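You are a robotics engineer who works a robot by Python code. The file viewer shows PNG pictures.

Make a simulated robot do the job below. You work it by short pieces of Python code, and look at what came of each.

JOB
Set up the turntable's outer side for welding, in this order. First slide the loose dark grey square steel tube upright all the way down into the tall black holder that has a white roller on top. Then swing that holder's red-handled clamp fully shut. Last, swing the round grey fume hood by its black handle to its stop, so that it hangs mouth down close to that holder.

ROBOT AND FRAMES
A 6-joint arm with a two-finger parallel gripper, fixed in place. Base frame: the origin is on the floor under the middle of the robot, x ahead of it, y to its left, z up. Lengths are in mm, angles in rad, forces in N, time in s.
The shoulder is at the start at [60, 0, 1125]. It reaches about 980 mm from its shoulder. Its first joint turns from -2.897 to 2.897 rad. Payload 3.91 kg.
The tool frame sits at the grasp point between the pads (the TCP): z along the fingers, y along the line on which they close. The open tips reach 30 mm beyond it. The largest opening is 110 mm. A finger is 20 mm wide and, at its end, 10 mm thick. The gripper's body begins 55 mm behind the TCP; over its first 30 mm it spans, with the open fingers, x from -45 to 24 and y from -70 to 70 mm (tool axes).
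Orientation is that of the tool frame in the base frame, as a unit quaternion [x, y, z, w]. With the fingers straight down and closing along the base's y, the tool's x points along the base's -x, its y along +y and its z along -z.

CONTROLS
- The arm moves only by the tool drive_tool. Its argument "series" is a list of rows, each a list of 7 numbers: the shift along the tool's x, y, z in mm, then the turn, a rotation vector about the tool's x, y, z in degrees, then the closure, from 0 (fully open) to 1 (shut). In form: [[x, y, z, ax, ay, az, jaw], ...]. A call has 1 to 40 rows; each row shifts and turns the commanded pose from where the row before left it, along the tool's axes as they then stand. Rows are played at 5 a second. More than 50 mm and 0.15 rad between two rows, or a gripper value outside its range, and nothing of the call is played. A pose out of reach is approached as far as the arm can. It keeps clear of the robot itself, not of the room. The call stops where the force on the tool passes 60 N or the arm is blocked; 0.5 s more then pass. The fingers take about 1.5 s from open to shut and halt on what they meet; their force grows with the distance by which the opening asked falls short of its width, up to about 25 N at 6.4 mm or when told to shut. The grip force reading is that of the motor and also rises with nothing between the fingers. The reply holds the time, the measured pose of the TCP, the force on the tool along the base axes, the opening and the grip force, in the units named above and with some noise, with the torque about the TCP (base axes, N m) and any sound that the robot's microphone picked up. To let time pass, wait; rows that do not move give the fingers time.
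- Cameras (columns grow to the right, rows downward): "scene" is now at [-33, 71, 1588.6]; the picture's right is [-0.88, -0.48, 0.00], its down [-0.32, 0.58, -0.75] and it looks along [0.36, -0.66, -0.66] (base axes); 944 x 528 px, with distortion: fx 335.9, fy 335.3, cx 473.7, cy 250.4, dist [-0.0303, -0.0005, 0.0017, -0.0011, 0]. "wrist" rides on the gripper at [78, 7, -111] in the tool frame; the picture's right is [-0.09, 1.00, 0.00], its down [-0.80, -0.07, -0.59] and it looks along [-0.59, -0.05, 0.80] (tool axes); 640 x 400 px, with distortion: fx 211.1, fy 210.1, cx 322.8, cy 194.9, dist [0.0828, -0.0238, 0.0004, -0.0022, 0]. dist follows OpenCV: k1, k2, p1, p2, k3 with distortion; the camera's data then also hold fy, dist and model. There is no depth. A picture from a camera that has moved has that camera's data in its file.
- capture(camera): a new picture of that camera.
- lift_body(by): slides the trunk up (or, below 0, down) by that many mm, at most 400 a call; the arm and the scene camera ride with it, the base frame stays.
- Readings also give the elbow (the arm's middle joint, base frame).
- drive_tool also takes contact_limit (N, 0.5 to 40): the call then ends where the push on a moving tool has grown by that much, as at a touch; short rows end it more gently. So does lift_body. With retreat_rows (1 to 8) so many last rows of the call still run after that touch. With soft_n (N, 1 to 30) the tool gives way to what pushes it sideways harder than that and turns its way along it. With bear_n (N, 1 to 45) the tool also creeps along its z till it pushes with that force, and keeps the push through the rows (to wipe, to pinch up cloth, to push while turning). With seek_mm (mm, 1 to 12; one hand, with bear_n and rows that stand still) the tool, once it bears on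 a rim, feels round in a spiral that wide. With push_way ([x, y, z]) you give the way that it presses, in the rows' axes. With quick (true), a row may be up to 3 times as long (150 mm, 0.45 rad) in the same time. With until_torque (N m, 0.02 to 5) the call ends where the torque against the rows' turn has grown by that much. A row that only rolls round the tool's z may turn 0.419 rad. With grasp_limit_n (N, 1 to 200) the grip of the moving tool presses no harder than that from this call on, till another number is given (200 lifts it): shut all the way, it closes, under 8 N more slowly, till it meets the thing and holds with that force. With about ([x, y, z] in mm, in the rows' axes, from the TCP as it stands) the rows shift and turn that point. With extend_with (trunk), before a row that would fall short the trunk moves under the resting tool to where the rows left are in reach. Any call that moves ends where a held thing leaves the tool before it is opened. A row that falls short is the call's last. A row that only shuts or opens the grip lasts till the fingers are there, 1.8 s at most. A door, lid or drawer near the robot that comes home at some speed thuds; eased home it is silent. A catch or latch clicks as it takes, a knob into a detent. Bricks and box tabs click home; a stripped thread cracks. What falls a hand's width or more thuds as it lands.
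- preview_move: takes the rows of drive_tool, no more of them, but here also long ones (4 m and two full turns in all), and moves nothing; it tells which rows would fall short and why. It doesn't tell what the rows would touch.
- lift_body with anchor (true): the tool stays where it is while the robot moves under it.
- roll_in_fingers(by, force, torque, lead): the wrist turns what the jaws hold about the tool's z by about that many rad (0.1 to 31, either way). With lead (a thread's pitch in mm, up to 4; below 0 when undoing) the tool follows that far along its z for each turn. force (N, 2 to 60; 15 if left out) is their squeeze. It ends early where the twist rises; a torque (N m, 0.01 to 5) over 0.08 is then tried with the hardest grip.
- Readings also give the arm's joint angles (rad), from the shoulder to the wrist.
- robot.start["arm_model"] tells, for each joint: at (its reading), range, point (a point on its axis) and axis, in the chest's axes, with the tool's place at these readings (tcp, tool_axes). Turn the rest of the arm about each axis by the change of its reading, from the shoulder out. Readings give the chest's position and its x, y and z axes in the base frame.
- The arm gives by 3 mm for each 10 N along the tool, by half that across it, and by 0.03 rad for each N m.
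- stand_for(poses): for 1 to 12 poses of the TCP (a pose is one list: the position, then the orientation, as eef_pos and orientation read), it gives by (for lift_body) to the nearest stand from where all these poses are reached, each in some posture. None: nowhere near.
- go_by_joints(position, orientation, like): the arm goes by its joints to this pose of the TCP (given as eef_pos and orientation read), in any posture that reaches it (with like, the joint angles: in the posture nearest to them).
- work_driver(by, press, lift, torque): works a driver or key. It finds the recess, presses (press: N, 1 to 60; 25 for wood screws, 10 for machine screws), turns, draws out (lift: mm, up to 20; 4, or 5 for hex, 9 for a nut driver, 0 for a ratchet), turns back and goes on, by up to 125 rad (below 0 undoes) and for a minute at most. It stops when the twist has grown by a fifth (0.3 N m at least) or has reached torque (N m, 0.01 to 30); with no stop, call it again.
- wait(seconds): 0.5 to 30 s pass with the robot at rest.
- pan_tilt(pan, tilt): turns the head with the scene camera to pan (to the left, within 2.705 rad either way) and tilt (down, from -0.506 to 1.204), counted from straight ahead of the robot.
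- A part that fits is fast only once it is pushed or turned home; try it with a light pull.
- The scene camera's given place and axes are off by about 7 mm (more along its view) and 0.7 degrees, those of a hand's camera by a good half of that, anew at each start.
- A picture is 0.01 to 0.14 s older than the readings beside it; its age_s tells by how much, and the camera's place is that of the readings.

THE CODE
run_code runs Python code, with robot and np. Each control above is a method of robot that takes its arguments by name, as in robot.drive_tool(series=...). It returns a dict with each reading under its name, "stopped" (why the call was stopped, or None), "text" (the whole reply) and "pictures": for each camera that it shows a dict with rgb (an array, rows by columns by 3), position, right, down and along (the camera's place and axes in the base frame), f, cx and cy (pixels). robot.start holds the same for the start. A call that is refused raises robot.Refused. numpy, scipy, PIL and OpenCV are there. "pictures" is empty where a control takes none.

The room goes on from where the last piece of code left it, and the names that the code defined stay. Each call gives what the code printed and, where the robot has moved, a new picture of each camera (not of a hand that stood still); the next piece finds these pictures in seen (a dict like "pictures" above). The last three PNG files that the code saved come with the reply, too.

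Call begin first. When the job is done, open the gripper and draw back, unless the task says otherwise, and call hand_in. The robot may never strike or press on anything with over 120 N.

Request:
begin()

```text
The code runs in /workdir/runs/start0.
time_s: 0.0
eef_pos: [387.4, -83.2, 1489.6]
orientation: [0.0, 1.0, 0.0, 0.001]
wrist_force: [0.1, -1.0, 0.3]
ft_torque: [-0.02, 0.01, 0.0]
opening: 110.0
grasp_force: 0.1
joint angles: [0.25, -0.08, 0.0, 1.285, 0.0, 1.937, -0.248]
elbow: [65.3, -2.1, 1524.5]
trunk travel left (down, up): [-550.0, 60.0]
chest position: [0.0, 0.3, 1123.9]
chest axes: [[1.0, 0.0, 0.0], [0.0, 1.0, 0.0], [0.0, 0.0, 1.0]]
head pan, tilt: [-1.068, 0.724]
at 0 s; pictures: scene, wrist
```

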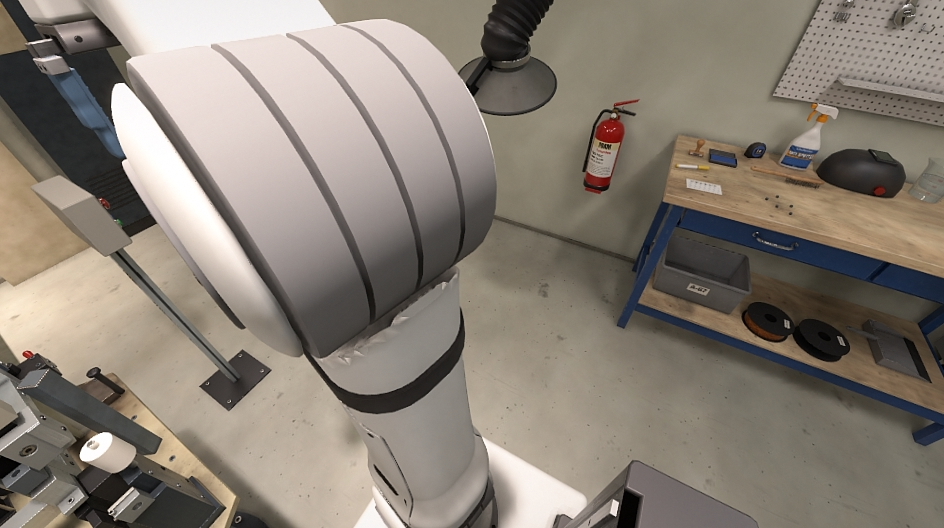

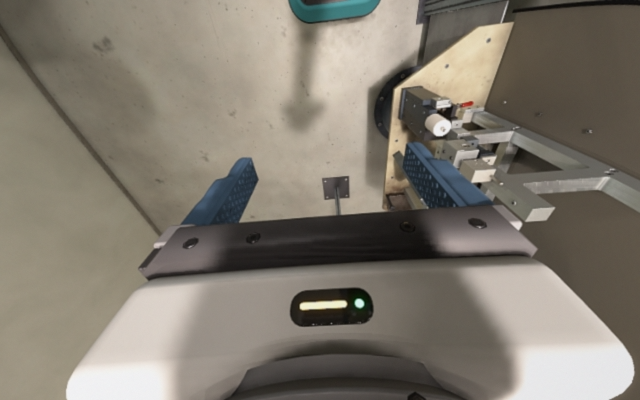

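```python
import json, numpy as np
from PIL import Image
print({k:(v if k!='pictures' else None) for k,v in robot.start.items()})
print(robot.start['pictures']['scene'].keys())
def save(p,name,scale=1,crop=None):
    im=Image.fromarray(p['rgb'])
    if crop: im=im.crop(crop)
    if scale!=1: im=im.resize((int(im.width*scale),int(im.height*scale)),Image.LANCZOS)
    im.save(name)
P={}
r=robot.pan_tilt(pan=0.5,tilt=0.7)
print(r['text'])
P['a']=robot.capture(camera='scene')['pictures']['scene']
save(P['a'],'a.png',1.5)
```

```text
{'stopped': None, 'text': 'time_s: 0.0\neef_pos: [387.4, -83.2, 1489.6]\norientation: [0.0, 1.0, 0.0, 0.001]\nwrist_force: [0.1, -1.0, 0.3]\nft_torque: [-0.02, 0.01, 0.0]\nopening: 110.0\ngrasp_force: 0.1\njoint angles: [0.25, -0.08, 0.0, 1.285, 0.0, 1.937, -0.248]\nelbow: [65.3, -2.1, 1524.5]\ntrunk travel left (down, up): [-550.0, 60.0]\nchest position: [0.0, 0.3, 1123.9]\nchest axes: [[1.0, 0.0, 0.0], [0.0, 1.0, 0.0], [0.0, 0.0, 1.0]]\nhead pan, tilt: [-1.068, 0.724]', 'time_s': 0.0, 'eef_pos': [387.4, -83.2, 1489.6], 'orientation': [0.0, 1.0, 0.0, 0.001], 'wrist_force': [0.1, -1.0, 0.3], 'ft_torque': [-0.02, 0.01, 0.0], 'opening': 110.0, 'grasp_force': 0.1, 'joint angles': [0.25, -0.08, 0.0, 1.285, 0.0, 1.937, -0.248], 'elbow': [65.3, -2.1, 1524.5], 'trunk travel left (down, up)': [-550.0, 60.0], 'chest position': [0.0, 0.3, 1123.9], 'chest axes': [[1.0, 0.0, 0.0], [0.0, 1.0, 0.0], [0.0, 0.0, 1.0]], 'head pan, tilt': [-1.068, 0.724], 'pictures': None, 'arm_model': {'at': [0.24871, -0.08046, 0.0, 1.28526, 0.0, 1.93662, -0.24853], 'range': [[-2.86234, 2.86234], [-1.46608, 2.05949], [0.0, 0.0], [0.03491, 2.56563], [-2.86234, 2.86234], [-2.00713, 2.00713], [-3.00197, 3.00197]], 'point': [[60.0, 0.0, -159.8], [60.0, 0.0, 0.2], [50.6, 2.4, 119.8],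 [65.3, -1.4, 401.9], [159.4, -25.3, 479.6], [387.1, -83.1, 569.6], [387.1, -83.1, 499.6]], 'axis': [[0.0, 0.0, -1.0], [0.2462, 0.9692, 0.0], [0.0, 0.0, 0.0], [0.2462, 0.9692, 0.0], [0.905, -0.2299, 0.3578], [0.2462, 0.9692, 0.0], [0.0001, 0.0, -1.0]], 'slides': [False, False, False, False, False, False, False], 'tcp': [387.1, -83.1, 364.6], 'tool_axes': [[-1.0, 0.0001, -0.0001], [0.0001, 1.0, 0.0], [0.0001, 0.0, -1.0]]}}
dict_keys(['position', 'right', 'down', 'along', 'f', 'cx', 'cy', 'fy', 'dist', 'model', 'age_s', 'rgb'])
time_s: 2.0
eef_pos: [387.4, -83.2, 1489.6]
orientation: [0.0, 1.0, 0.0, 0.001]
wrist_force: [-0.4, -0.3, 0.1]
ft_torque: [-0.01, 0.0, 0.0]
opening: 110.0
grasp_force: 0.0
joint angles: [0.25, -0.08, 0.0, 1.285, 0.0, 1.937, -0.248]
elbow: [65.3, -2.1, 1524.5]
trunk travel left (down, up): [-550.0, 60.0]
chest position: [0.0, 0.3, 1123.9]
chest axes: [[1.0, 0.0, 0.0], [0.0, 1.0, 0.0], [0.0, 0.0, 1.0]]
head pan, tilt: [0.499, 0.698]
at 2 s; pictures: scene, wrist, a.png
```

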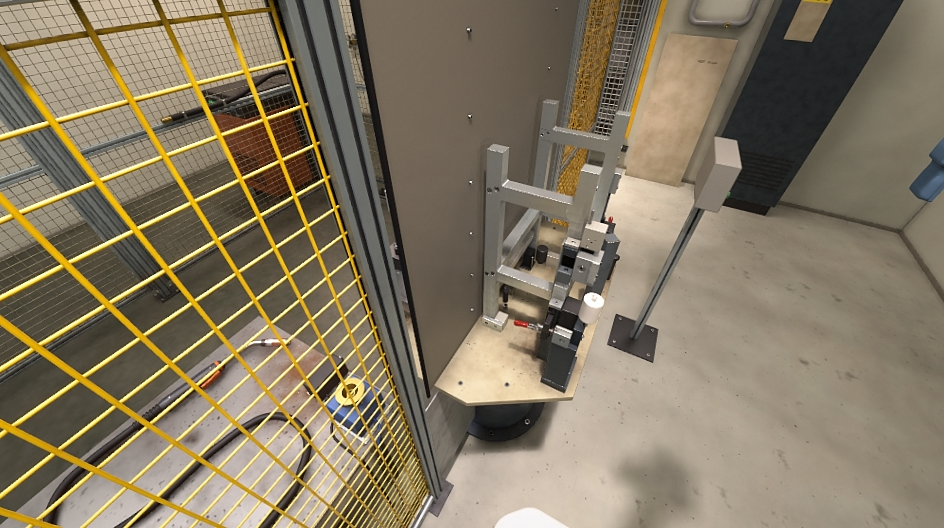

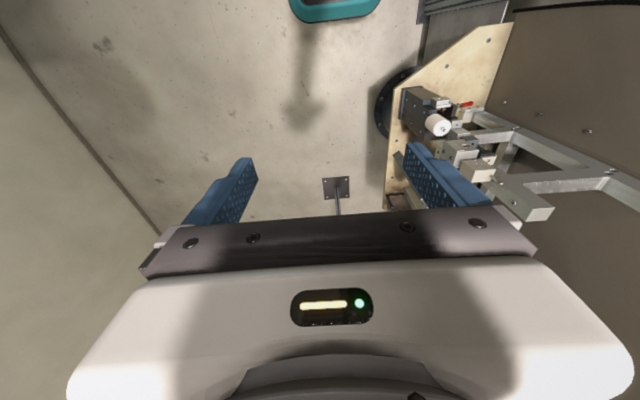

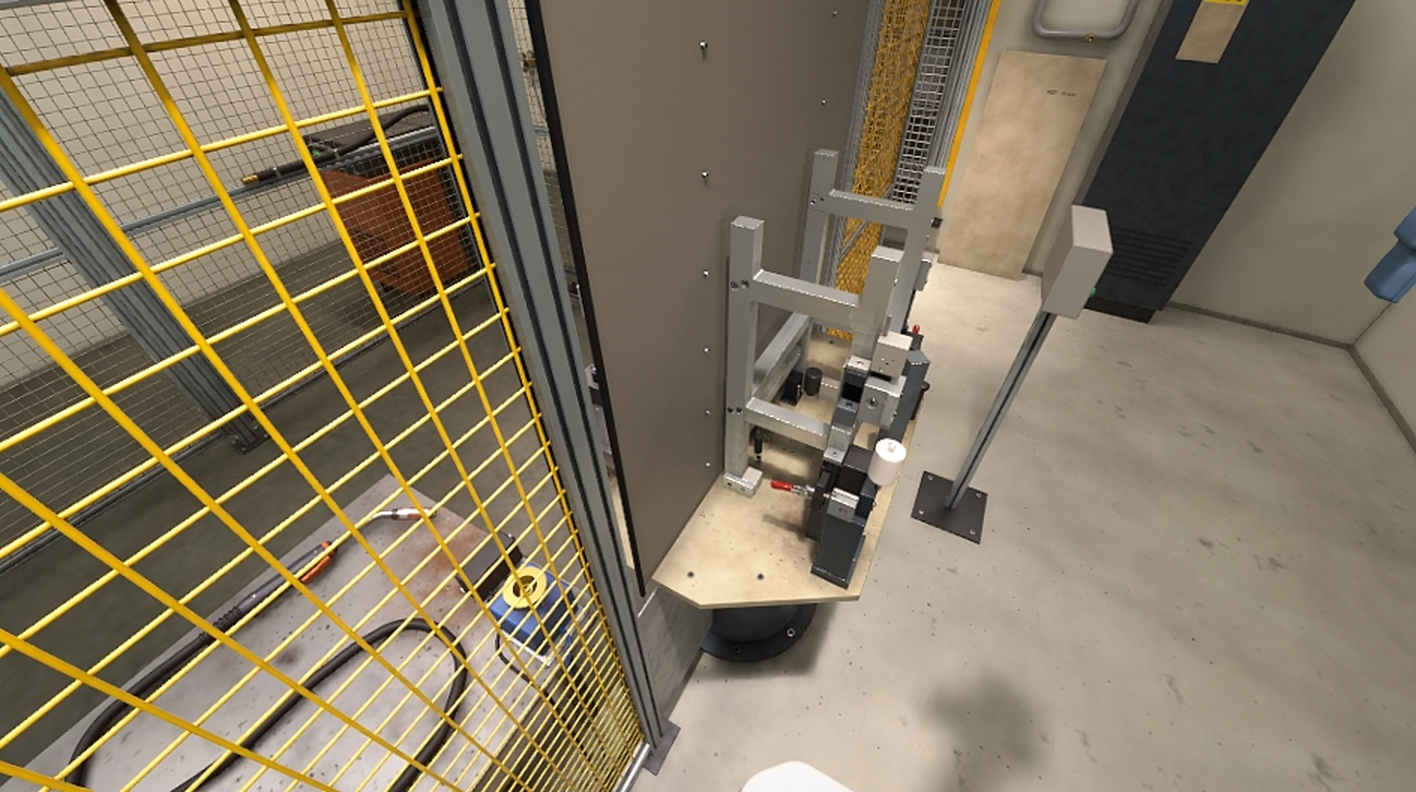

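```python
def info(p): return {k:(np.round(v,3).tolist() if k not in('rgb','model') else None) for k,v in p.items()}
print(info(P['a']))
robot.pan_tilt(pan=0.2,tilt=0.75)
P['b']=robot.capture(camera='scene')['pictures']['scene']; print(info(P['b']))
save(P['b'],'b.png',4,(330,130,630,430))
robot.pan_tilt(pan=-0.5,tilt=0.0)
P['c']=robot.capture(camera='scene')['pictures']['scene']; print(info(P['c']))
save(P['c'],'c.png',1.5)
robot.pan_tilt(pan=-1.6,tilt=0.0)
P['d']=robot.capture(camera='scene')['pictures']['scene']; print(info(P['d']))
save(P['d'],'d.png',1.5)
```

```text
{'position': [3.7, 193.7, 1590.9], 'right': [0.479, -0.878, 0.0], 'down': [-0.565, -0.308, -0.766], 'along': [0.672, 0.366, -0.643], 'f': 335.9, 'cx': 473.7, 'cy': 250.4, 'fy': 335.3, 'dist': [-0.03, -0.0, 0.002, -0.001, 0.0], 'model': None, 'age_s': 0.03, 'rgb': None}
{'position': [10.7, 167.8, 1586.4], 'right': [0.2, -0.98, 0.0], 'down': [-0.667, -0.136, -0.732], 'along': [0.718, 0.147, -0.681], 'f': 335.9, 'cx': 473.7, 'cy': 250.4, 'fy': 335.3, 'dist': [-0.03, -0.0, 0.002, -0.001, 0.0], 'model': None, 'age_s': 0.024, 'rgb': None}
{'position': [9.9, 103.1, 1659.6], 'right': [-0.477, -0.879, 0.0], 'down': [-0.002, 0.001, -1.0], 'along': [0.879, -0.477, -0.003], 'f': 335.9, 'cx': 473.7, 'cy': 250.4, 'fy': 335.3, 'dist': [-0.03, -0.0, 0.002, -0.001, 0.0], 'model': None, 'age_s': 0.05, 'rgb': None}
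{'position': [-79.3, 51.9, 1659.9], 'right': [-1.0, 0.03, 0.0], 'down': [0.0, -0.0, -1.0], 'along': [-0.03, -1.0, 0.0], 'f': 335.9, 'cx': 473.7, 'cy': 250.4, 'fy': 335.3, 'dist': [-0.03, -0.0, 0.002, -0.001, 0.0], 'model': None, 'age_s': 0.038, 'rgb': None}
at 6 s; pictures: scene, wrist, b.png, c.png, d.png
```

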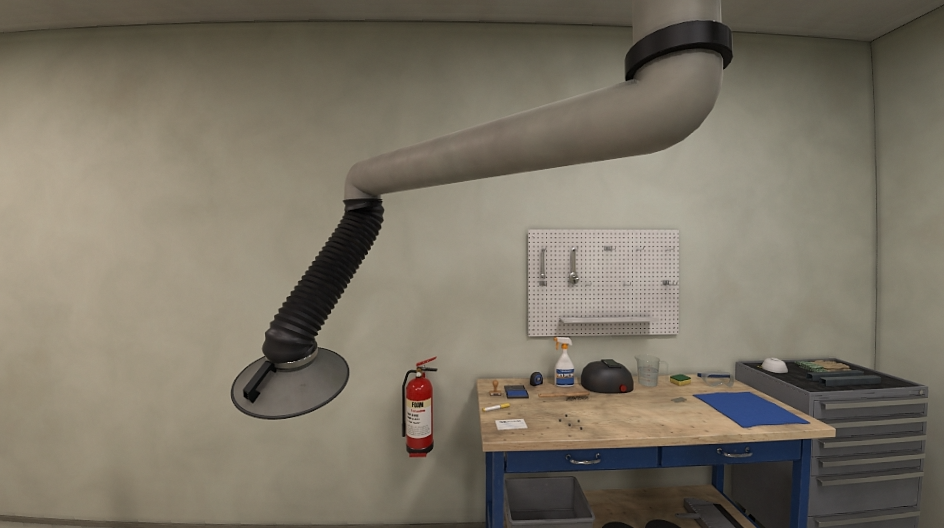

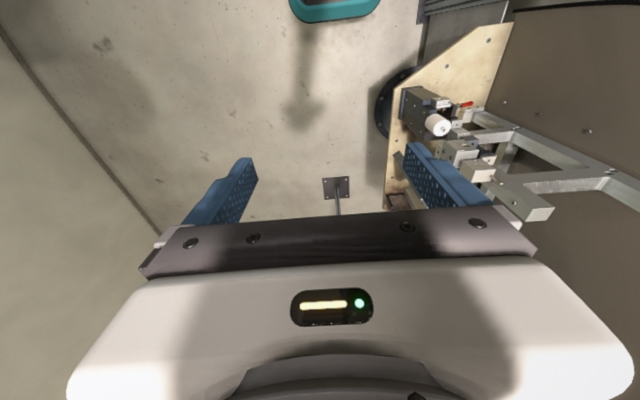

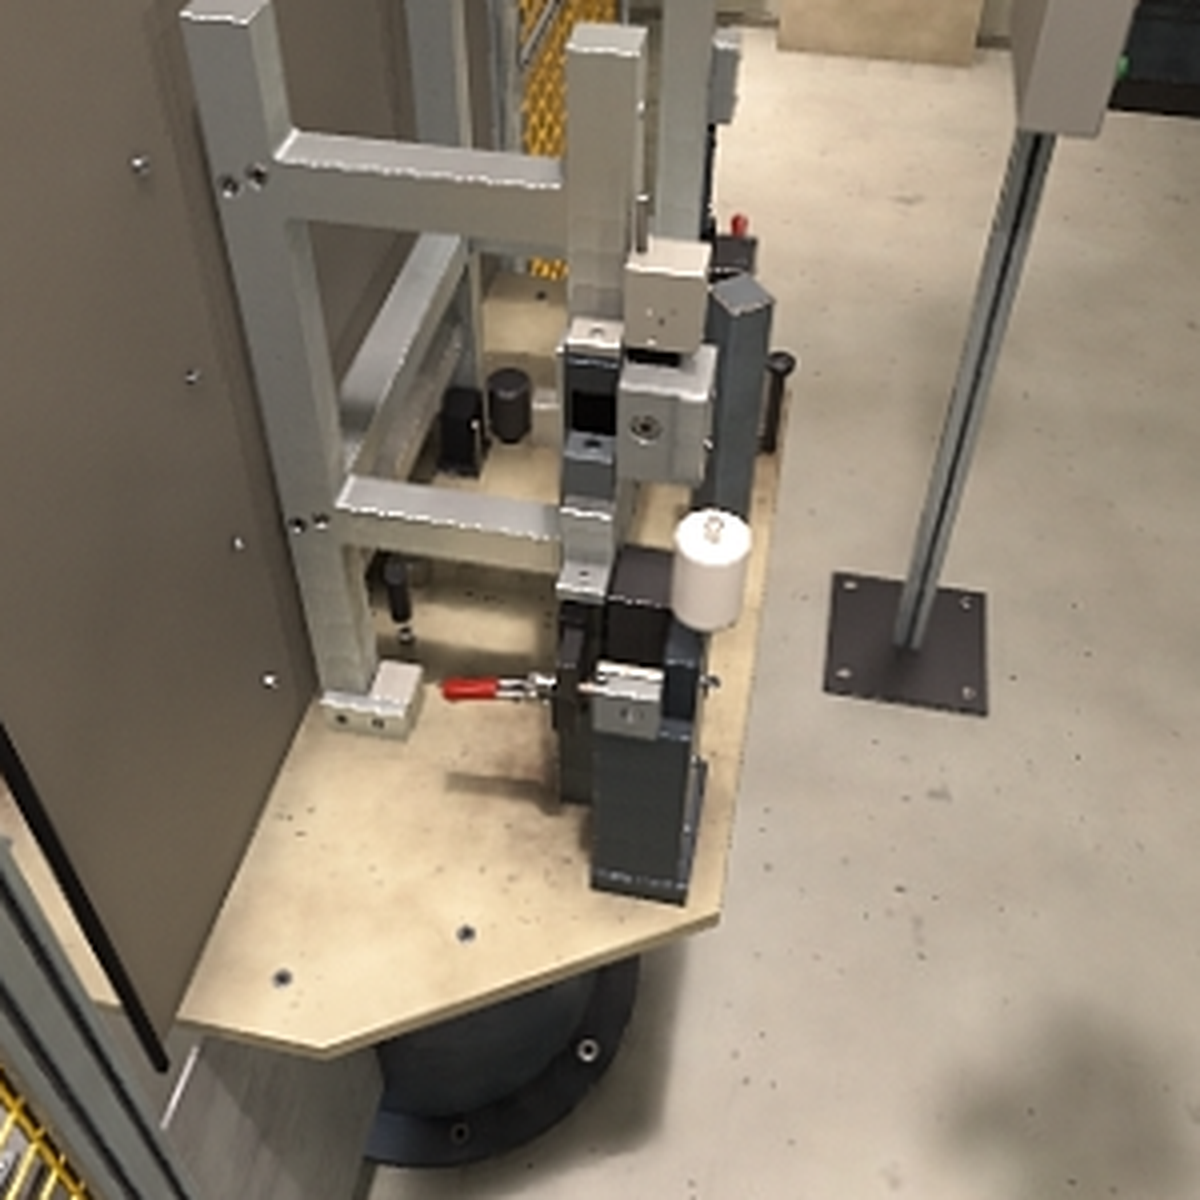

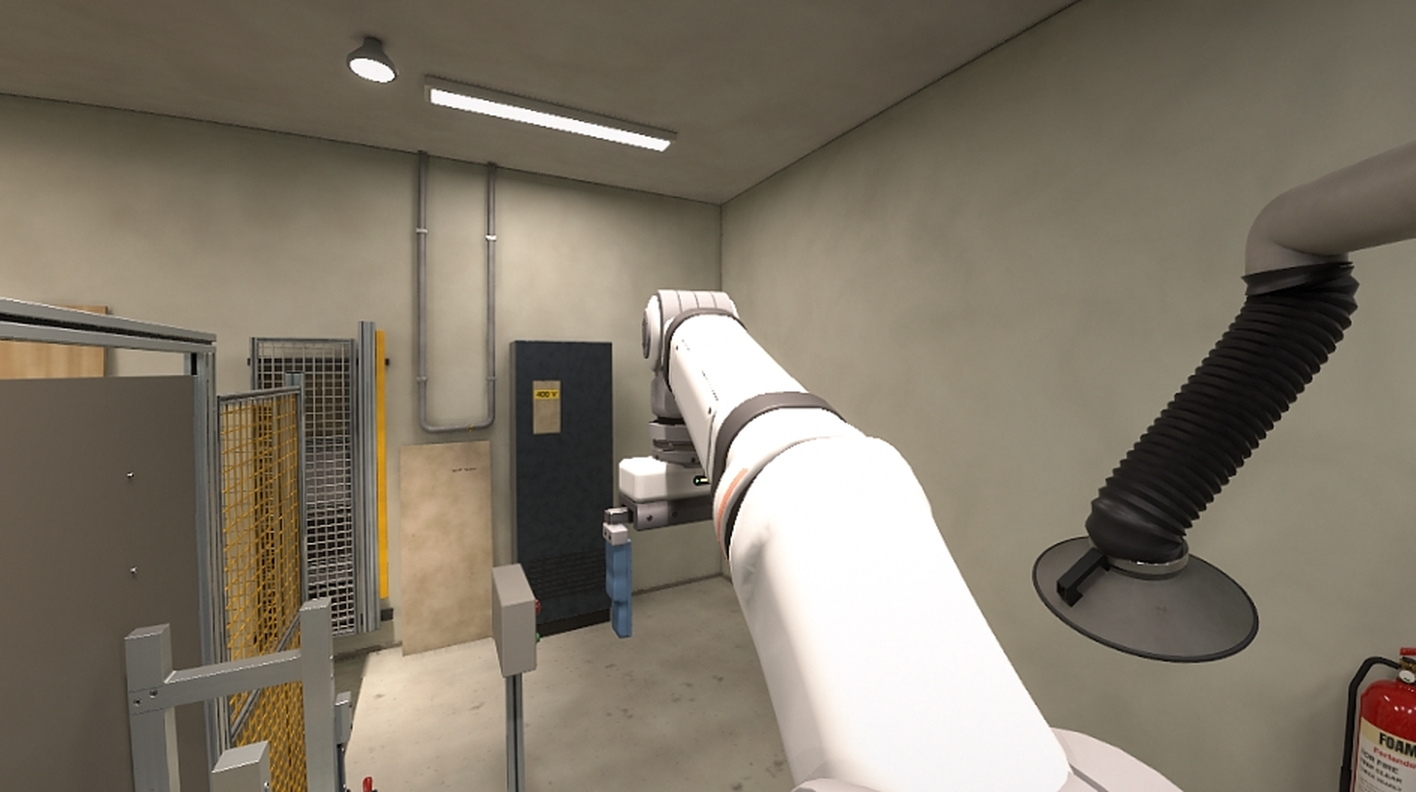

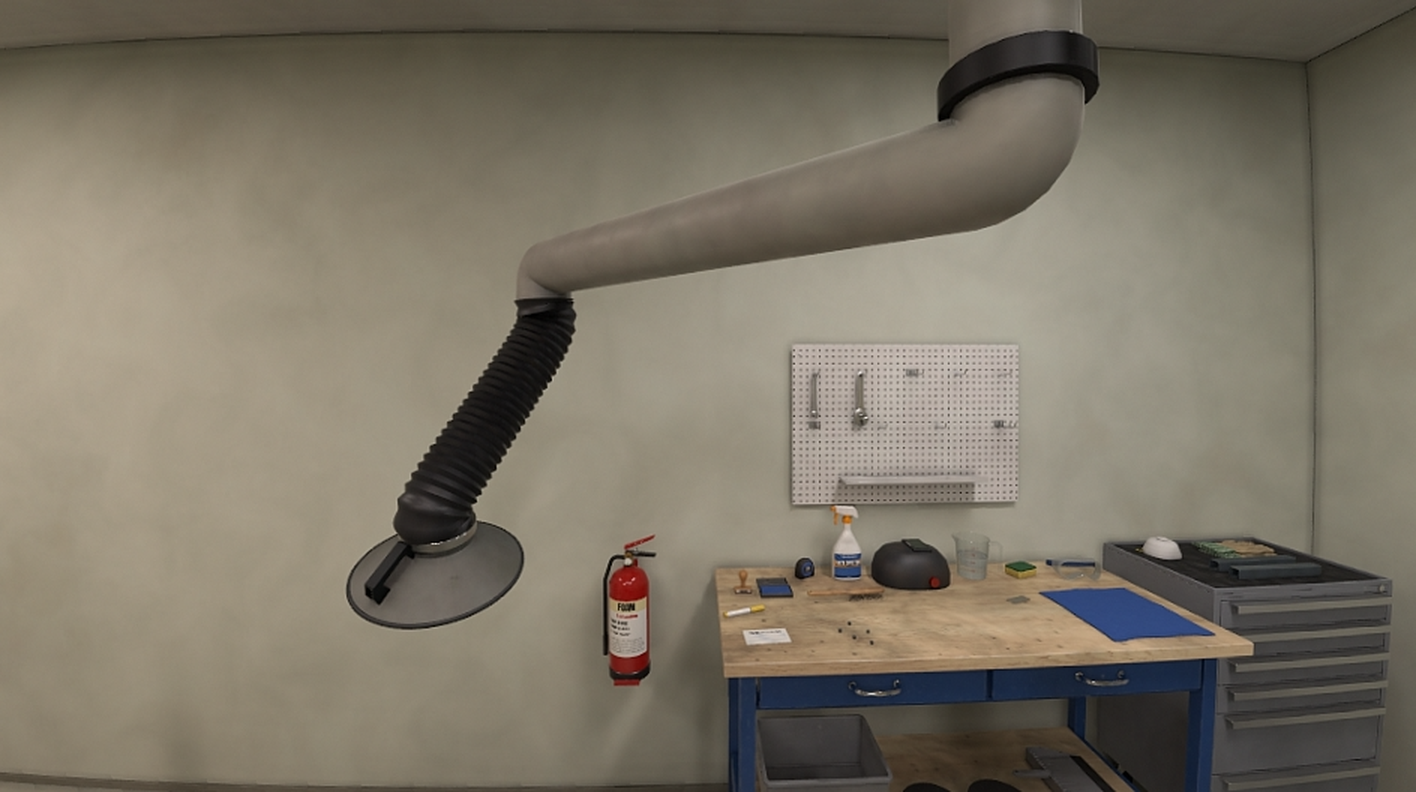

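```python
import cv2
from scipy.spatial.transform import Rotation as Rot
def K(p): return np.array([[p['f'],0,p['cx']],[0,p['fy'],p['cy']],[0,0,1.]])
def Rc(p): return np.array([p['right'],p['down'],p['along']],float).T
def ray(p,uv):
    n=cv2.undistortPointsIter(np.array([[uv]],float),K(p),np.array(p['dist'],float),None,None,(3,100,1e-9))[0,0]
    d=Rc(p)@np.array([n[0],n[1],1]); return np.array(p['position'],float),d/np.linalg.norm(d)
def proj(p,X):
    X=np.atleast_2d(np.array(X,float)); c=(X-np.array(p['position']))@Rc(p)
    return cv2.projectPoints(c,np.zeros(3),np.zeros(3),K(p),np.array(p['dist'],float))[0][:,0]
def tri(*obs):
    A=np.zeros((3,3));b=np.zeros(3)
    for p,uv in obs:
        o,d=ray(p,uv);M=np.eye(3)-np.outer(d,d);A+=M;b+=M@o
    X=np.linalg.solve(A,b)
    return X.round(1),[np.round(proj(p,X)[0]-uv,1).tolist() for p,uv in obs]
def onz(p,uv,z):
    o,d=ray(p,uv);return (o+d*(z-o[2])/d[2]).round(1)
from PIL import ImageDraw
def zoom(p,name,box,s=4,pts=None,grid=True,gamma=1.0):
    a=p['rgb']
    if gamma!=1: a=(255*(a/255.)**gamma).astype(np.uint8)
    im=Image.fromarray(a).crop(box); im=im.resize((im.width*s,im.height*s),Image.BICUBIC)
    d=ImageDraw.Draw(im)
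    st=10 if s>=6 else 20
    if grid:
        for x in range(-(-box[0]//st)*st,box[2],st):
            X=(x-box[0]+.5)*s; d.line([X,0,X,8],fill=(0,255,255)); d.text((X+2,8),str(x),fill=(0,255,255))
        for y in range(-(-box[1]//st)*st,box[3],st):
            Y=(y-box[1]+.5)*s; d.line([0,Y,8,Y],fill=(0,255,255)); d.text((10,Y-5),str(y),fill=(0,255,255))
    if pts is not None:
        for u,v in proj(p,pts):
            X=(u-box[0]+.5)*s;Y=(v-box[1]+.5)*s; d.ellipse([X-3,Y-3,X+3,Y+3],outline=(0,255,0))
    im.save(name)
P['s0']=robot.start['pictures']['scene'];P['w0']=robot.start['pictures']['wrist']
zoom(P['s0'],'a.png',(0,328,250,528),5)
zoom(P['w0'],'b.png',(370,40,570,240),5)
print(tri((P['a'],(594,299)),(P['b'],(508.3,262.5)),(P['s0'],(97,447)),(P['w0'],(442,127))))
```

```text
(array([ 514.3,  195.5, 1082.2]), [[0.5, 1.4], [0.3, 2.0], [-4.8, -0.3], [0.2, 0.8]])
at 6 s; pictures: a.png, b.png
```

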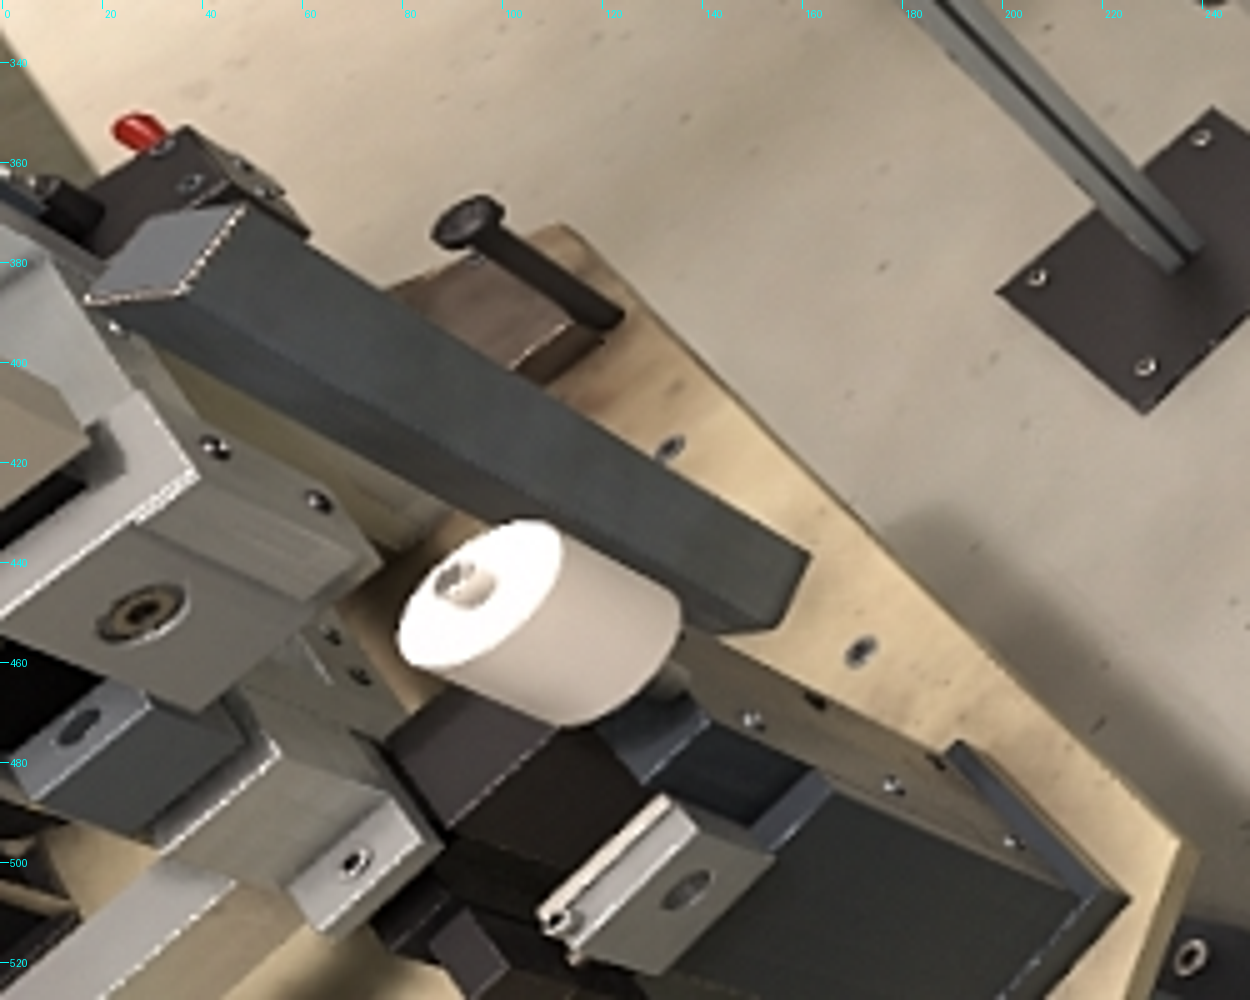

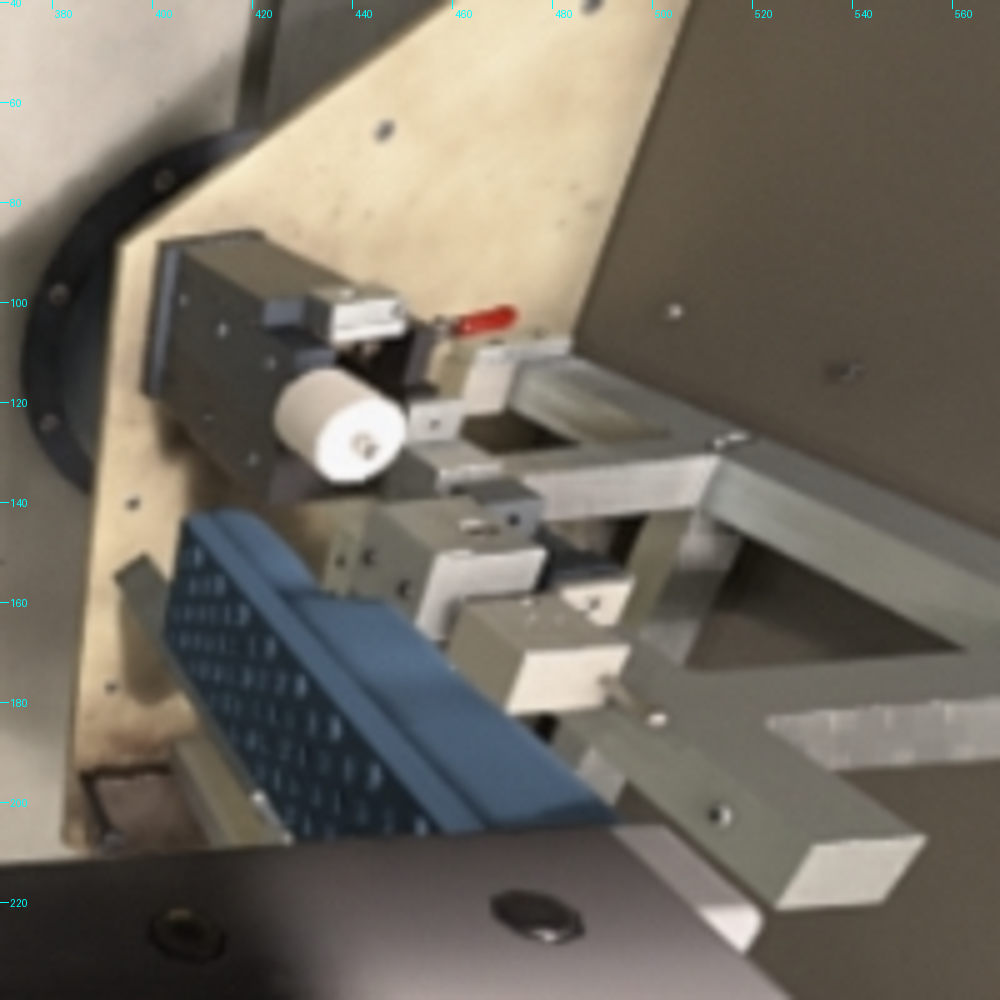

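```python
b=lambda x,y:(x/4+330-.5,y/4+130-.5)
s0=lambda x,y:(x/5-.5,y/5+328-.5)
w0=lambda x,y:(x/5+370-.5,y/5+40-.5)
print('table corner',tri((P['b'],b(718,912)),(P['s0'],s0(1180,840)),(P['w0'],w0(118,245))))
print('screw',tri((P['b'],b(466,933)),(P['w0'],w0(385,130))))
print('screw',tri((P['s0'],s0(861,651)),(P['w0'],w0(133,503))))
print('screw',tri((P['s0'],s0(669,449)),(P['w0'],w0(110,687))))
print('tube top',tri((P['b'],b(741,295)),(P['s0'],s0(167,252))))
print('tube bottom',tri((P['s0'],s0(810,555)),(P['w0'],w0(115,578))))
print('tube bottom',tri((P['s0'],s0(777,628)),(P['w0'],w0(143,555))))
print('post top',tri((P['b'],b(607,38)),(P['w0'],w0(850,873))))
print('block top',tri((P['b'],b(668,255)),(P['w0'],w0(567,680))))
print('red tip',tri((P['b'],b(445,688)),(P['w0'],w0(515,316))))
print('al block',tri((P['b'],b(628,680)),(P['w0'],w0(367,318)),(P['s0'],s0(625,875))))
print('hood handle', tri((P['c'],(1070/1.5,596/1.5)),(P['d'],(376/1.5,594/1.5))))
```

```text
table corner (array([485.3, 162.7, 753.8]), [[1.6, 1.4], [-1.1, 1.2], [0.7, 0.8]])
screw (array([433.5, 327. , 760.3]), [[0.8, 1.1], [0.9, 0.7]])
screw (array([672.1, 190.3, 763.2]), [[-1.1, 0.4], [-0.4, -0.2]])
screw (array([848.4, 190.6, 764.4]), [[-1.2, 0.3], [-0.4, -0.2]])
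tube top (array([ 786.7,  210.9, 1048.5]), [[-0.2, 0.6], [-0.6, -0.7]])
tube bottom (array([737.9, 182.1, 762.3]), [[-2.1, 0.7], [-0.8, -0.4]])
tube bottom (array([722.8, 206.6, 755.8]), [[-1.3, 0.5], [-0.5, -0.2]])
post top (array([ 594.1,  272.2, 1315.6]), [[0.3, 0.9], [1.0, 0.7]])
block top (array([ 575.9,  235.9, 1212.8]), [[0.5, 0.9], [0.9, 0.7]])
red tip (array([515.7, 354.7, 912.6]), [[0.5, 0.8], [0.7, 0.5]])
al block (array([487.2, 233.2, 981.9]), [[1.0, 1.9], [0.1, 0.5], [-3.2, 0.6]])
hood handle (array([ 371.9, -661.9, 1351.9]), [[0.0, 0.0], [-0.0, -0.0]])
at 6 s; pictures: none, as the robot has not moved
```

```python
print('pedestal base',onz(P['b'],b(905,640),5))
print('pedestal box', tri((P['a'],(1090/1.5,228/1.5)),(P['c'],(513/1.5,585/1.5)),(P['s0'],(62,192))))
S={'r':robot.wait(seconds=0.5)}
def st(r=None):
    if r is not None: S['r']=r
    r=S['r']; return np.array(r['eef_pos'],float),Rot.from_quat(r['orientation'])
def show(r=None):
    r=r or S['r']
    print({k:r.get(k) for k in ['stopped','eef_pos','orientation','wrist_force','ft_torque','opening','grasp_force','joint angles','elbow']}, r['chest position'][2])
    ex=[l for l in r['text'].split('\n') if not any(l.startswith(k) for k in ['time_s','eef_pos','orientation','wrist_force','ft_torque','opening','grasp_force','joint angles','elbow','trunk travel','chest','head pan'])]
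    if ex: print('  >>',ex)
def ori(z,x=None,y=None):
    z=np.array(z,float);z/=np.linalg.norm(z)
    if x is not None:
        x=np.array(x,float);x-=z*(x@z);x/=np.linalg.norm(x);y=np.cross(z,x)
    else:
        y=np.array(y,float);y-=z*(y@z);y/=np.linalg.norm(y);x=np.cross(y,z)
    return Rot.from_matrix(np.array([x,y,z]).T)
S['jaw']=0.0
def rows_for(way,jaw=None,step=30,astep=0.1,start=None):
    p0,R0=start or st(); jaw=S['jaw'] if jaw is None else jaw
    rows=[]
    for p1,R1 in way:
        p1=p0 if p1 is None else np.array(p1,float); R1=R0 if R1 is None else R1
        rv=(R0.inv()*R1).as_rotvec()
        n=max(1,int(np.ceil(max(np.linalg.norm(p1-p0)/step,np.linalg.norm(rv)/astep))))
        for i in range(n):
            Ri=R0*Rot.from_rotvec(rv*i/n)
            rows.append(list(Ri.inv().apply((p1-p0)/n))+list(np.degrees(rv/n))+[jaw])
        p0,R0=p1,R1
    return [[float(v) for v in r] for r in rows]
def move(p=None,R=None,jaw=None,step=30,astep=0.1,way=None,quiet=False,**kw):
    if jaw is not None: S['jaw']=jaw
    rows=rows_for(way or [(p,R)],step=step,astep=astep)
    for i in range(0,len(rows),40):
        r=robot.drive_tool(series=rows[i:i+40],**kw); st(r)
        if r['stopped']: break
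    if not quiet: show(r)
    return r
def prev(p=None,R=None,way=None,start=None):
    rows=rows_for(way or [(p,R)],step=100,astep=0.3)
    print(robot.preview_move(series=rows)['text'])
def cap(n,c='wrist'):
    P[n]=robot.capture(camera=c)['pictures'][c]; return P[n]
R1=ori([0,0.2,-1],x=[0,-1,0])
prev([520,120,1400],R1)
```

```text
pedestal base [1432.5  -57.3    5. ]
pedestal box (array([1427.3,  -65.4, 1100.7]), [[-0.1, 1.7], [-0.9, -0.3], [-0.5, -1.4]])
every row is in reach
at 7 s; pictures: scene, wrist
```

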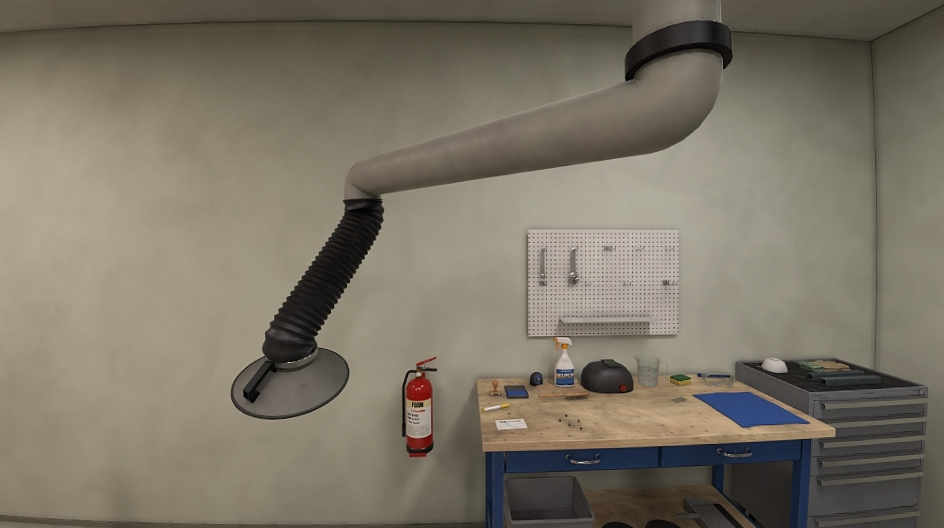

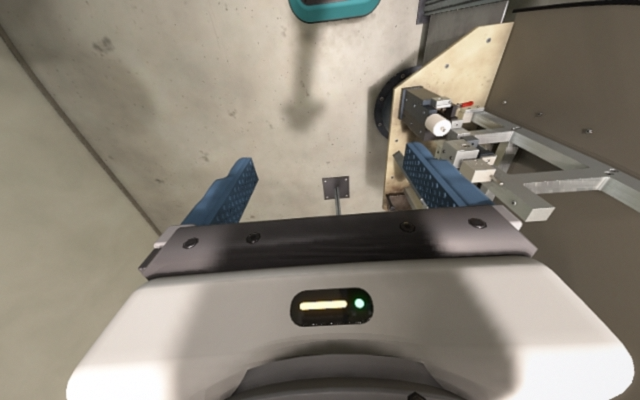

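```python
robot.pan_tilt(pan=0.1,tilt=0.8)
R1=ori([0.2,0.8,-0.6],x=[0,0,1])
R1b=ori([0.2,0.5,-0.85],x=[0,-1,0])
prev([520,20,1250],R1)
prev([520,20,1250],R1b)
```

```text
every row is in reach
every row is in reach
at 9 s; pictures: scene, wrist
```

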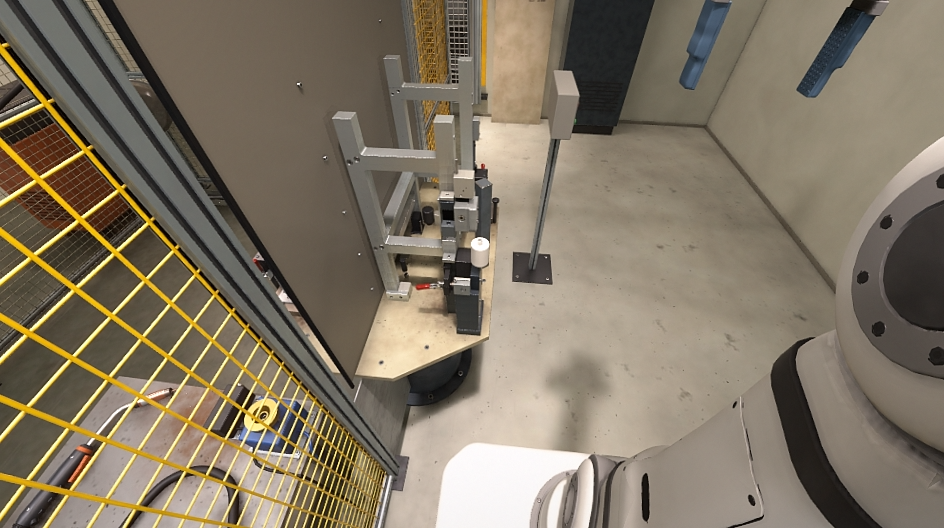

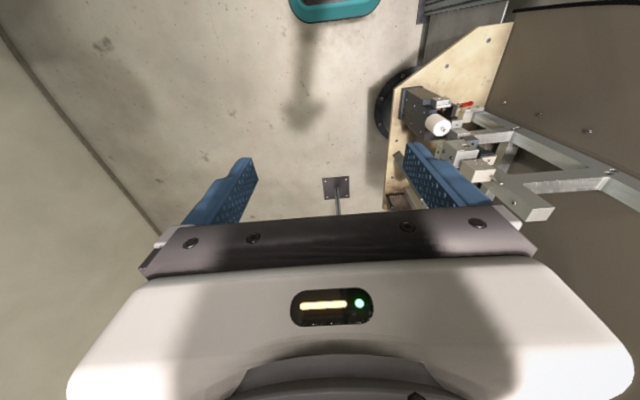

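```python
R1=ori([0.0,0.9,-0.42],x=[0,0,1])
move(way=[([480,-60,1350],ori([0,0.3,-1],x=[-0.5,1,0])),([560,40,1180],R1)])
cap('w1');zoom(P['w1'],'a.png',(120,0,520,240),3)
```

```text
{'stopped': None, 'eef_pos': [559.6, 40.1, 1180.4], 'orientation': [0.596, 0.597, 0.38, -0.38], 'wrist_force': [-0.1, -0.2, -0.3], 'ft_torque': [-0.02, 0.02, 0.0], 'opening': 110.0, 'grasp_force': 0.1, 'joint angles': [0.284, 0.45, 0.0, 1.794, 1.058, 1.506, 0.848], 'elbow': [258.7, -57.8, 1469.0]} 1124.0
  >> ["joints allow a turn about the tool's z of: [2.094, -3.84]"]
at 14 s; pictures: scene, wrist, a.png
```

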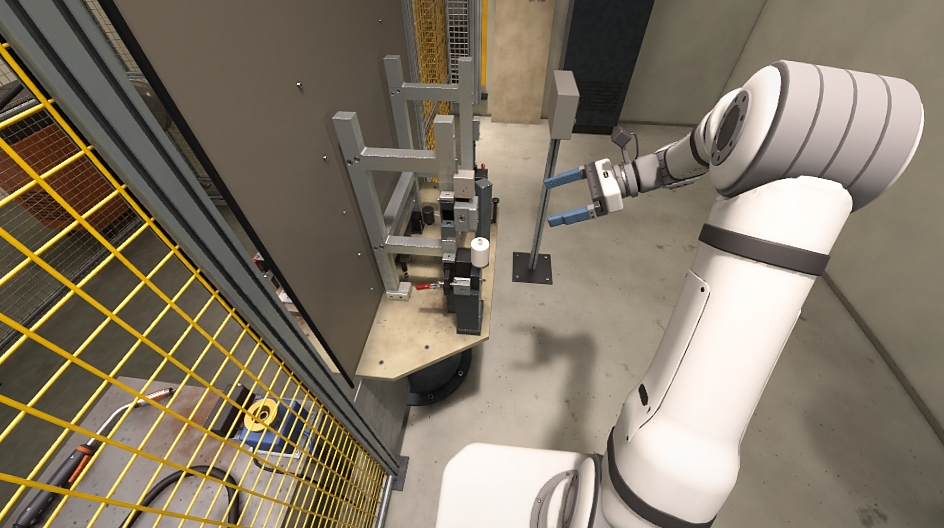

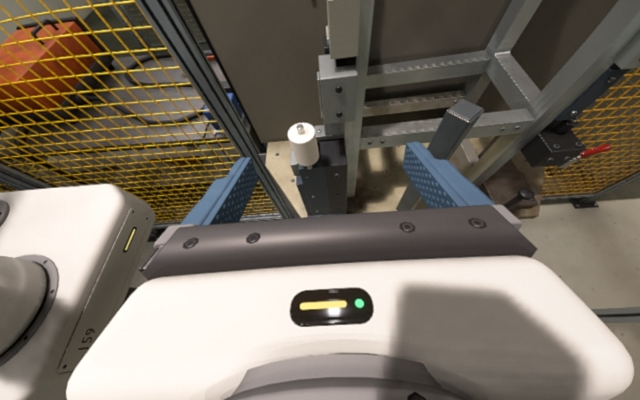

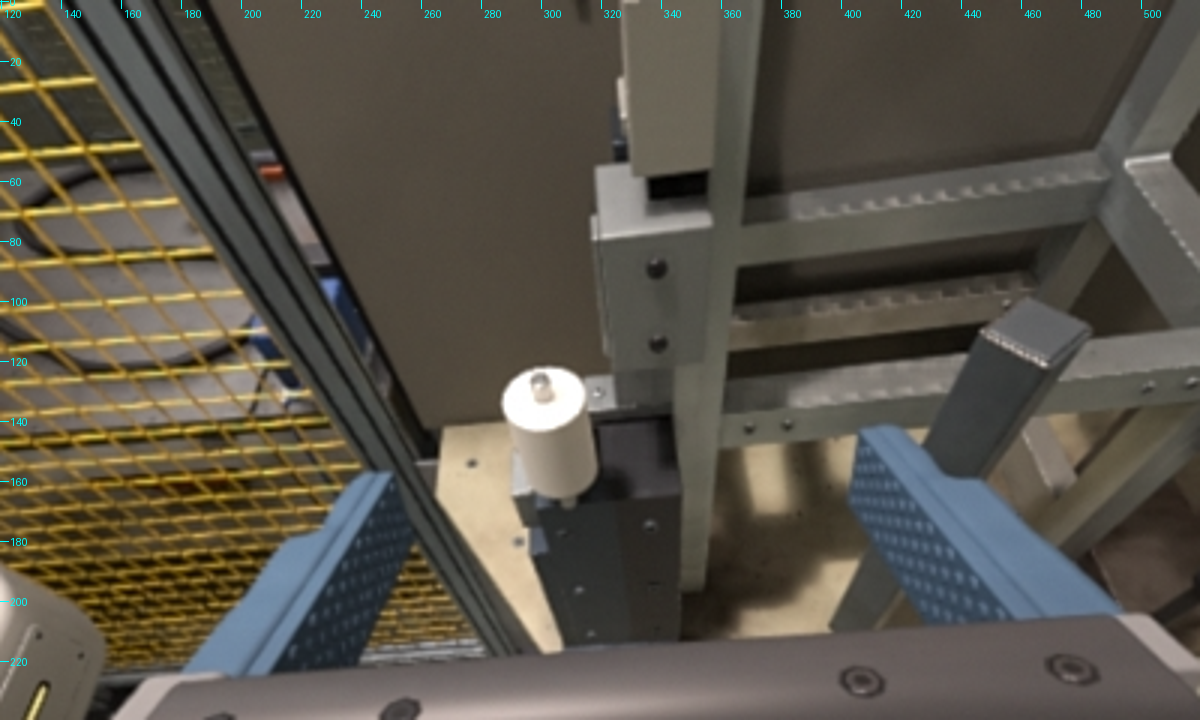

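```python
R2=ori([0.55,0.25,-0.8],x=[1,0.4,0.5])
prev(way=[([450,60,1200],ori([0.4,0.7,-0.6],x=[0,0,1])),([410,190,1170],R2)])
move(way=[([450,60,1200],ori([0.4,0.7,-0.6],x=[0,0,1])),([410,190,1170],R2)])
cap('w2');zoom(P['w2'],'a.png',(170,0,470,220),4)
```

```text
would fall short: row 5 (row 5: joint 6 at its end (1 is at the shoulder); short by 14.0 mm and 0.07 rad; another posture of the arm reaches the last pose; with extend_with the robot looks for a place from which the rows are in reach)
{'stopped': None, 'eef_pos': [414.1, 176.3, 1171.5], 'orientation': [0.92, 0.21, 0.317, -0.093], 'wrist_force': [-0.4, -0.2, -0.4], 'ft_torque': [-0.02, 0.05, 0.0], 'opening': 110.0, 'grasp_force': 0.1, 'joint angles': [-0.443, -0.222, 0.0, 2.436, 0.166, 0.258, 2.99], 'elbow': [15.2, -22.7, 1522.6]} 1124.0
  >> ['out of reach, approached as far as the arm can: row 14 (row 14: joint 6 at its end (1 is at the shoulder); short by 15.0 mm and 0.07 rad)', "joints allow a turn about the tool's z of: [0.0, -5.934]"]
at 17 s; pictures: scene, wrist, a.png
```

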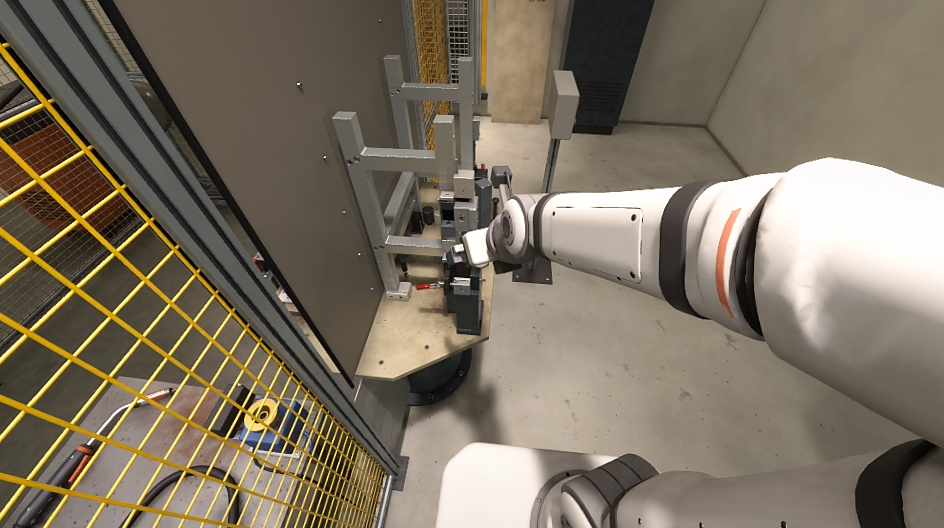

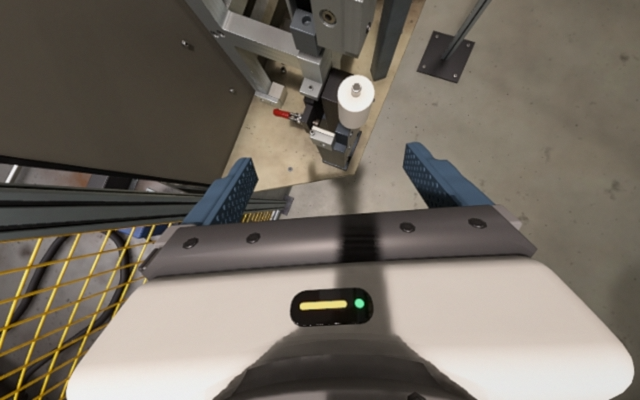

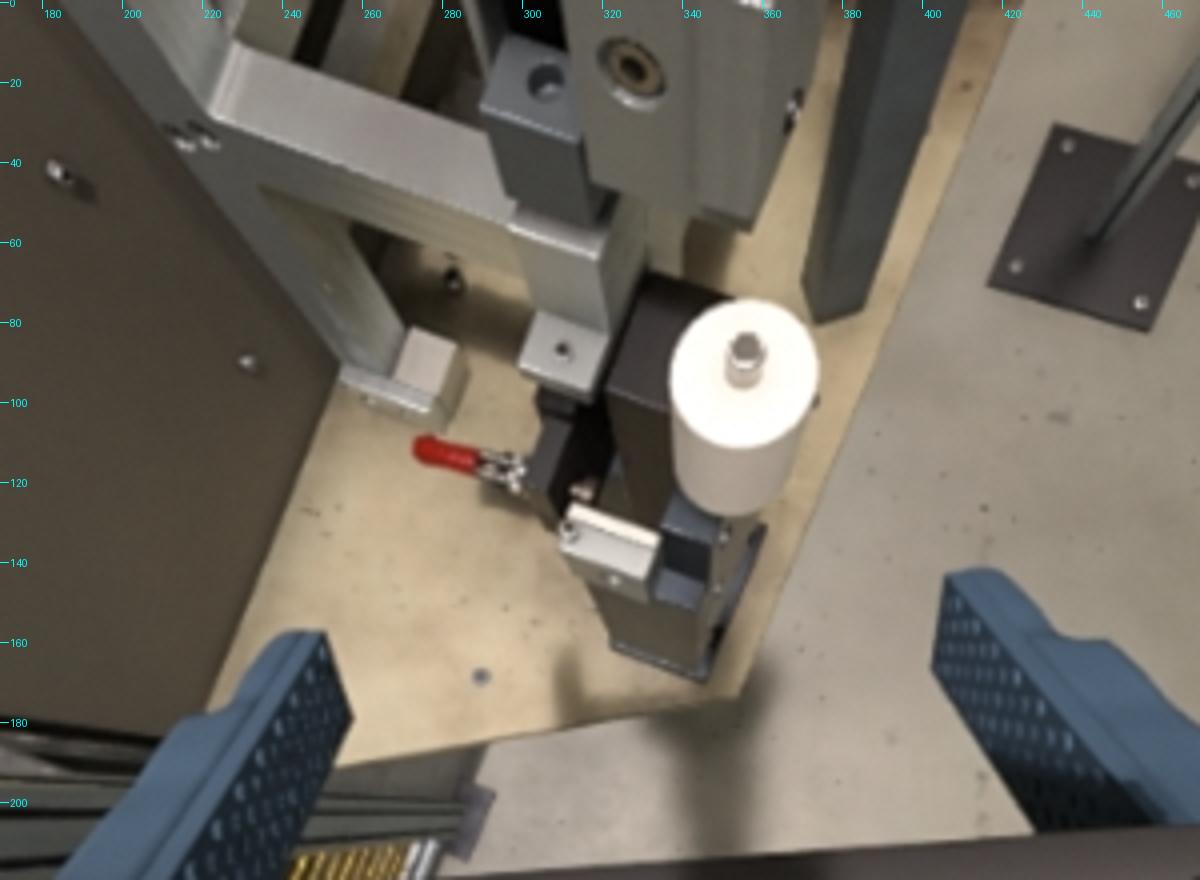

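```python
print(info(P['w2']));print(info(P['w1']))
w1=lambda x,y:(x/3+120-.5,y/3-.5)
w2=lambda x,y:(x/4+170-.5,y/4-.5)
print('roller pin',tri((P['w1'],w1(541,381)),(P['w2'],w2(747,349)),(P['w0'],w0(369,449))))
print('small screw',tri((P['w1'],w1(598,392)),(P['w2'],w2(563,349)),(P['w0'],w0(434,424))))
print('screw big block',tri((P['w1'],w1(658,344)),(P['w2'],w2(794,105))))
print('big block corner top',tri((P['w1'],w1(597,238)),(P['w0'],w0(441,553))))
print('big block corner top2',tri((P['w1'],w1(597,168)),(P['w0'],w0(545,548))))
print('black block corner',tri((P['w1'],w1(596,424)),(P['w2'],w2(608,387))))
print('black block corner2',tri((P['w1'],w1(671,418)),(P['w2'],w2(648,272))))
print('red tip',tri((P['w2'],w2(416,447)),(P['w0'],w0(515,316))))
print('pin',tri((P['b'],b(642,198)),(P['w0'],w0(658,718))))
```

```text
{'position': [411.6, 162.7, 1308.0], 'right': [0.382, -0.919, -0.094], 'down': [-0.924, -0.381, -0.032], 'along': [-0.006, 0.099, -0.995], 'f': 211.1, 'cx': 322.8, 'cy': 194.9, 'fy': 210.1, 'dist': [0.083, -0.024, 0.0, -0.002, 0.0], 'model': None, 'age_s': 0.038, 'rgb': None}
{'position': [567.7, -27.9, 1299.2], 'right': [0.996, -0.036, -0.08], 'down': [-0.07, -0.877, -0.475], 'along': [-0.053, 0.479, -0.876], 'f': 211.1, 'cx': 322.8, 'cy': 194.9, 'fy': 210.1, 'dist': [0.083, -0.024, 0.0, -0.002, 0.0], 'model': None, 'age_s': 0.031, 'rgb': None}
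roller pin (array([ 523.7,  197.4, 1086.7]), [[-2.2, 1.5], [-3.0, 2.8], [-0.5, 2.9]])
small screw (array([ 545. ,  271.4, 1004.9]), [[-1.2, 1.0], [-1.8, 1.6], [-0.5, 2.1]])
screw big block (array([ 581.3,  206.7, 1095.3]), [[-0.3, 0.3], [-0.1, -0.7]])
big block corner top (array([ 555.4,  219.7, 1134.6]), [[-2.3, 3.6], [1.1, 1.7]])
big block corner top2 (array([ 556.7,  263.3, 1136.8]), [[-2.3, 3.5], [1.0, 1.8]])
black block corner (array([544.3, 251.6, 999.3]), [[-0.4, 0.4], [-0.2, -0.7]])
black block corner2 (array([591. , 255.5, 994.2]), [[-0.6, 0.7], [-0.3, -1.2]])
red tip (array([516.8, 349.7, 916.6]), [[-0.8, 1.9], [-0.5, 1.5]])
pin (array([ 575.3,  250.1, 1244.2]), [[0.4, 0.9], [0.9, 0.7]])
at 17 s; pictures: none, as the robot has not moved
```

```python
p,R=st()
R3=R*Rot.from_rotvec([0,0,-0.15])
print(robot.preview_move(series=rows_for([([485,236,1185],R3)]))['text'])
```

```text
every row is in reach
at 17 s; pictures: scene, wrist
```

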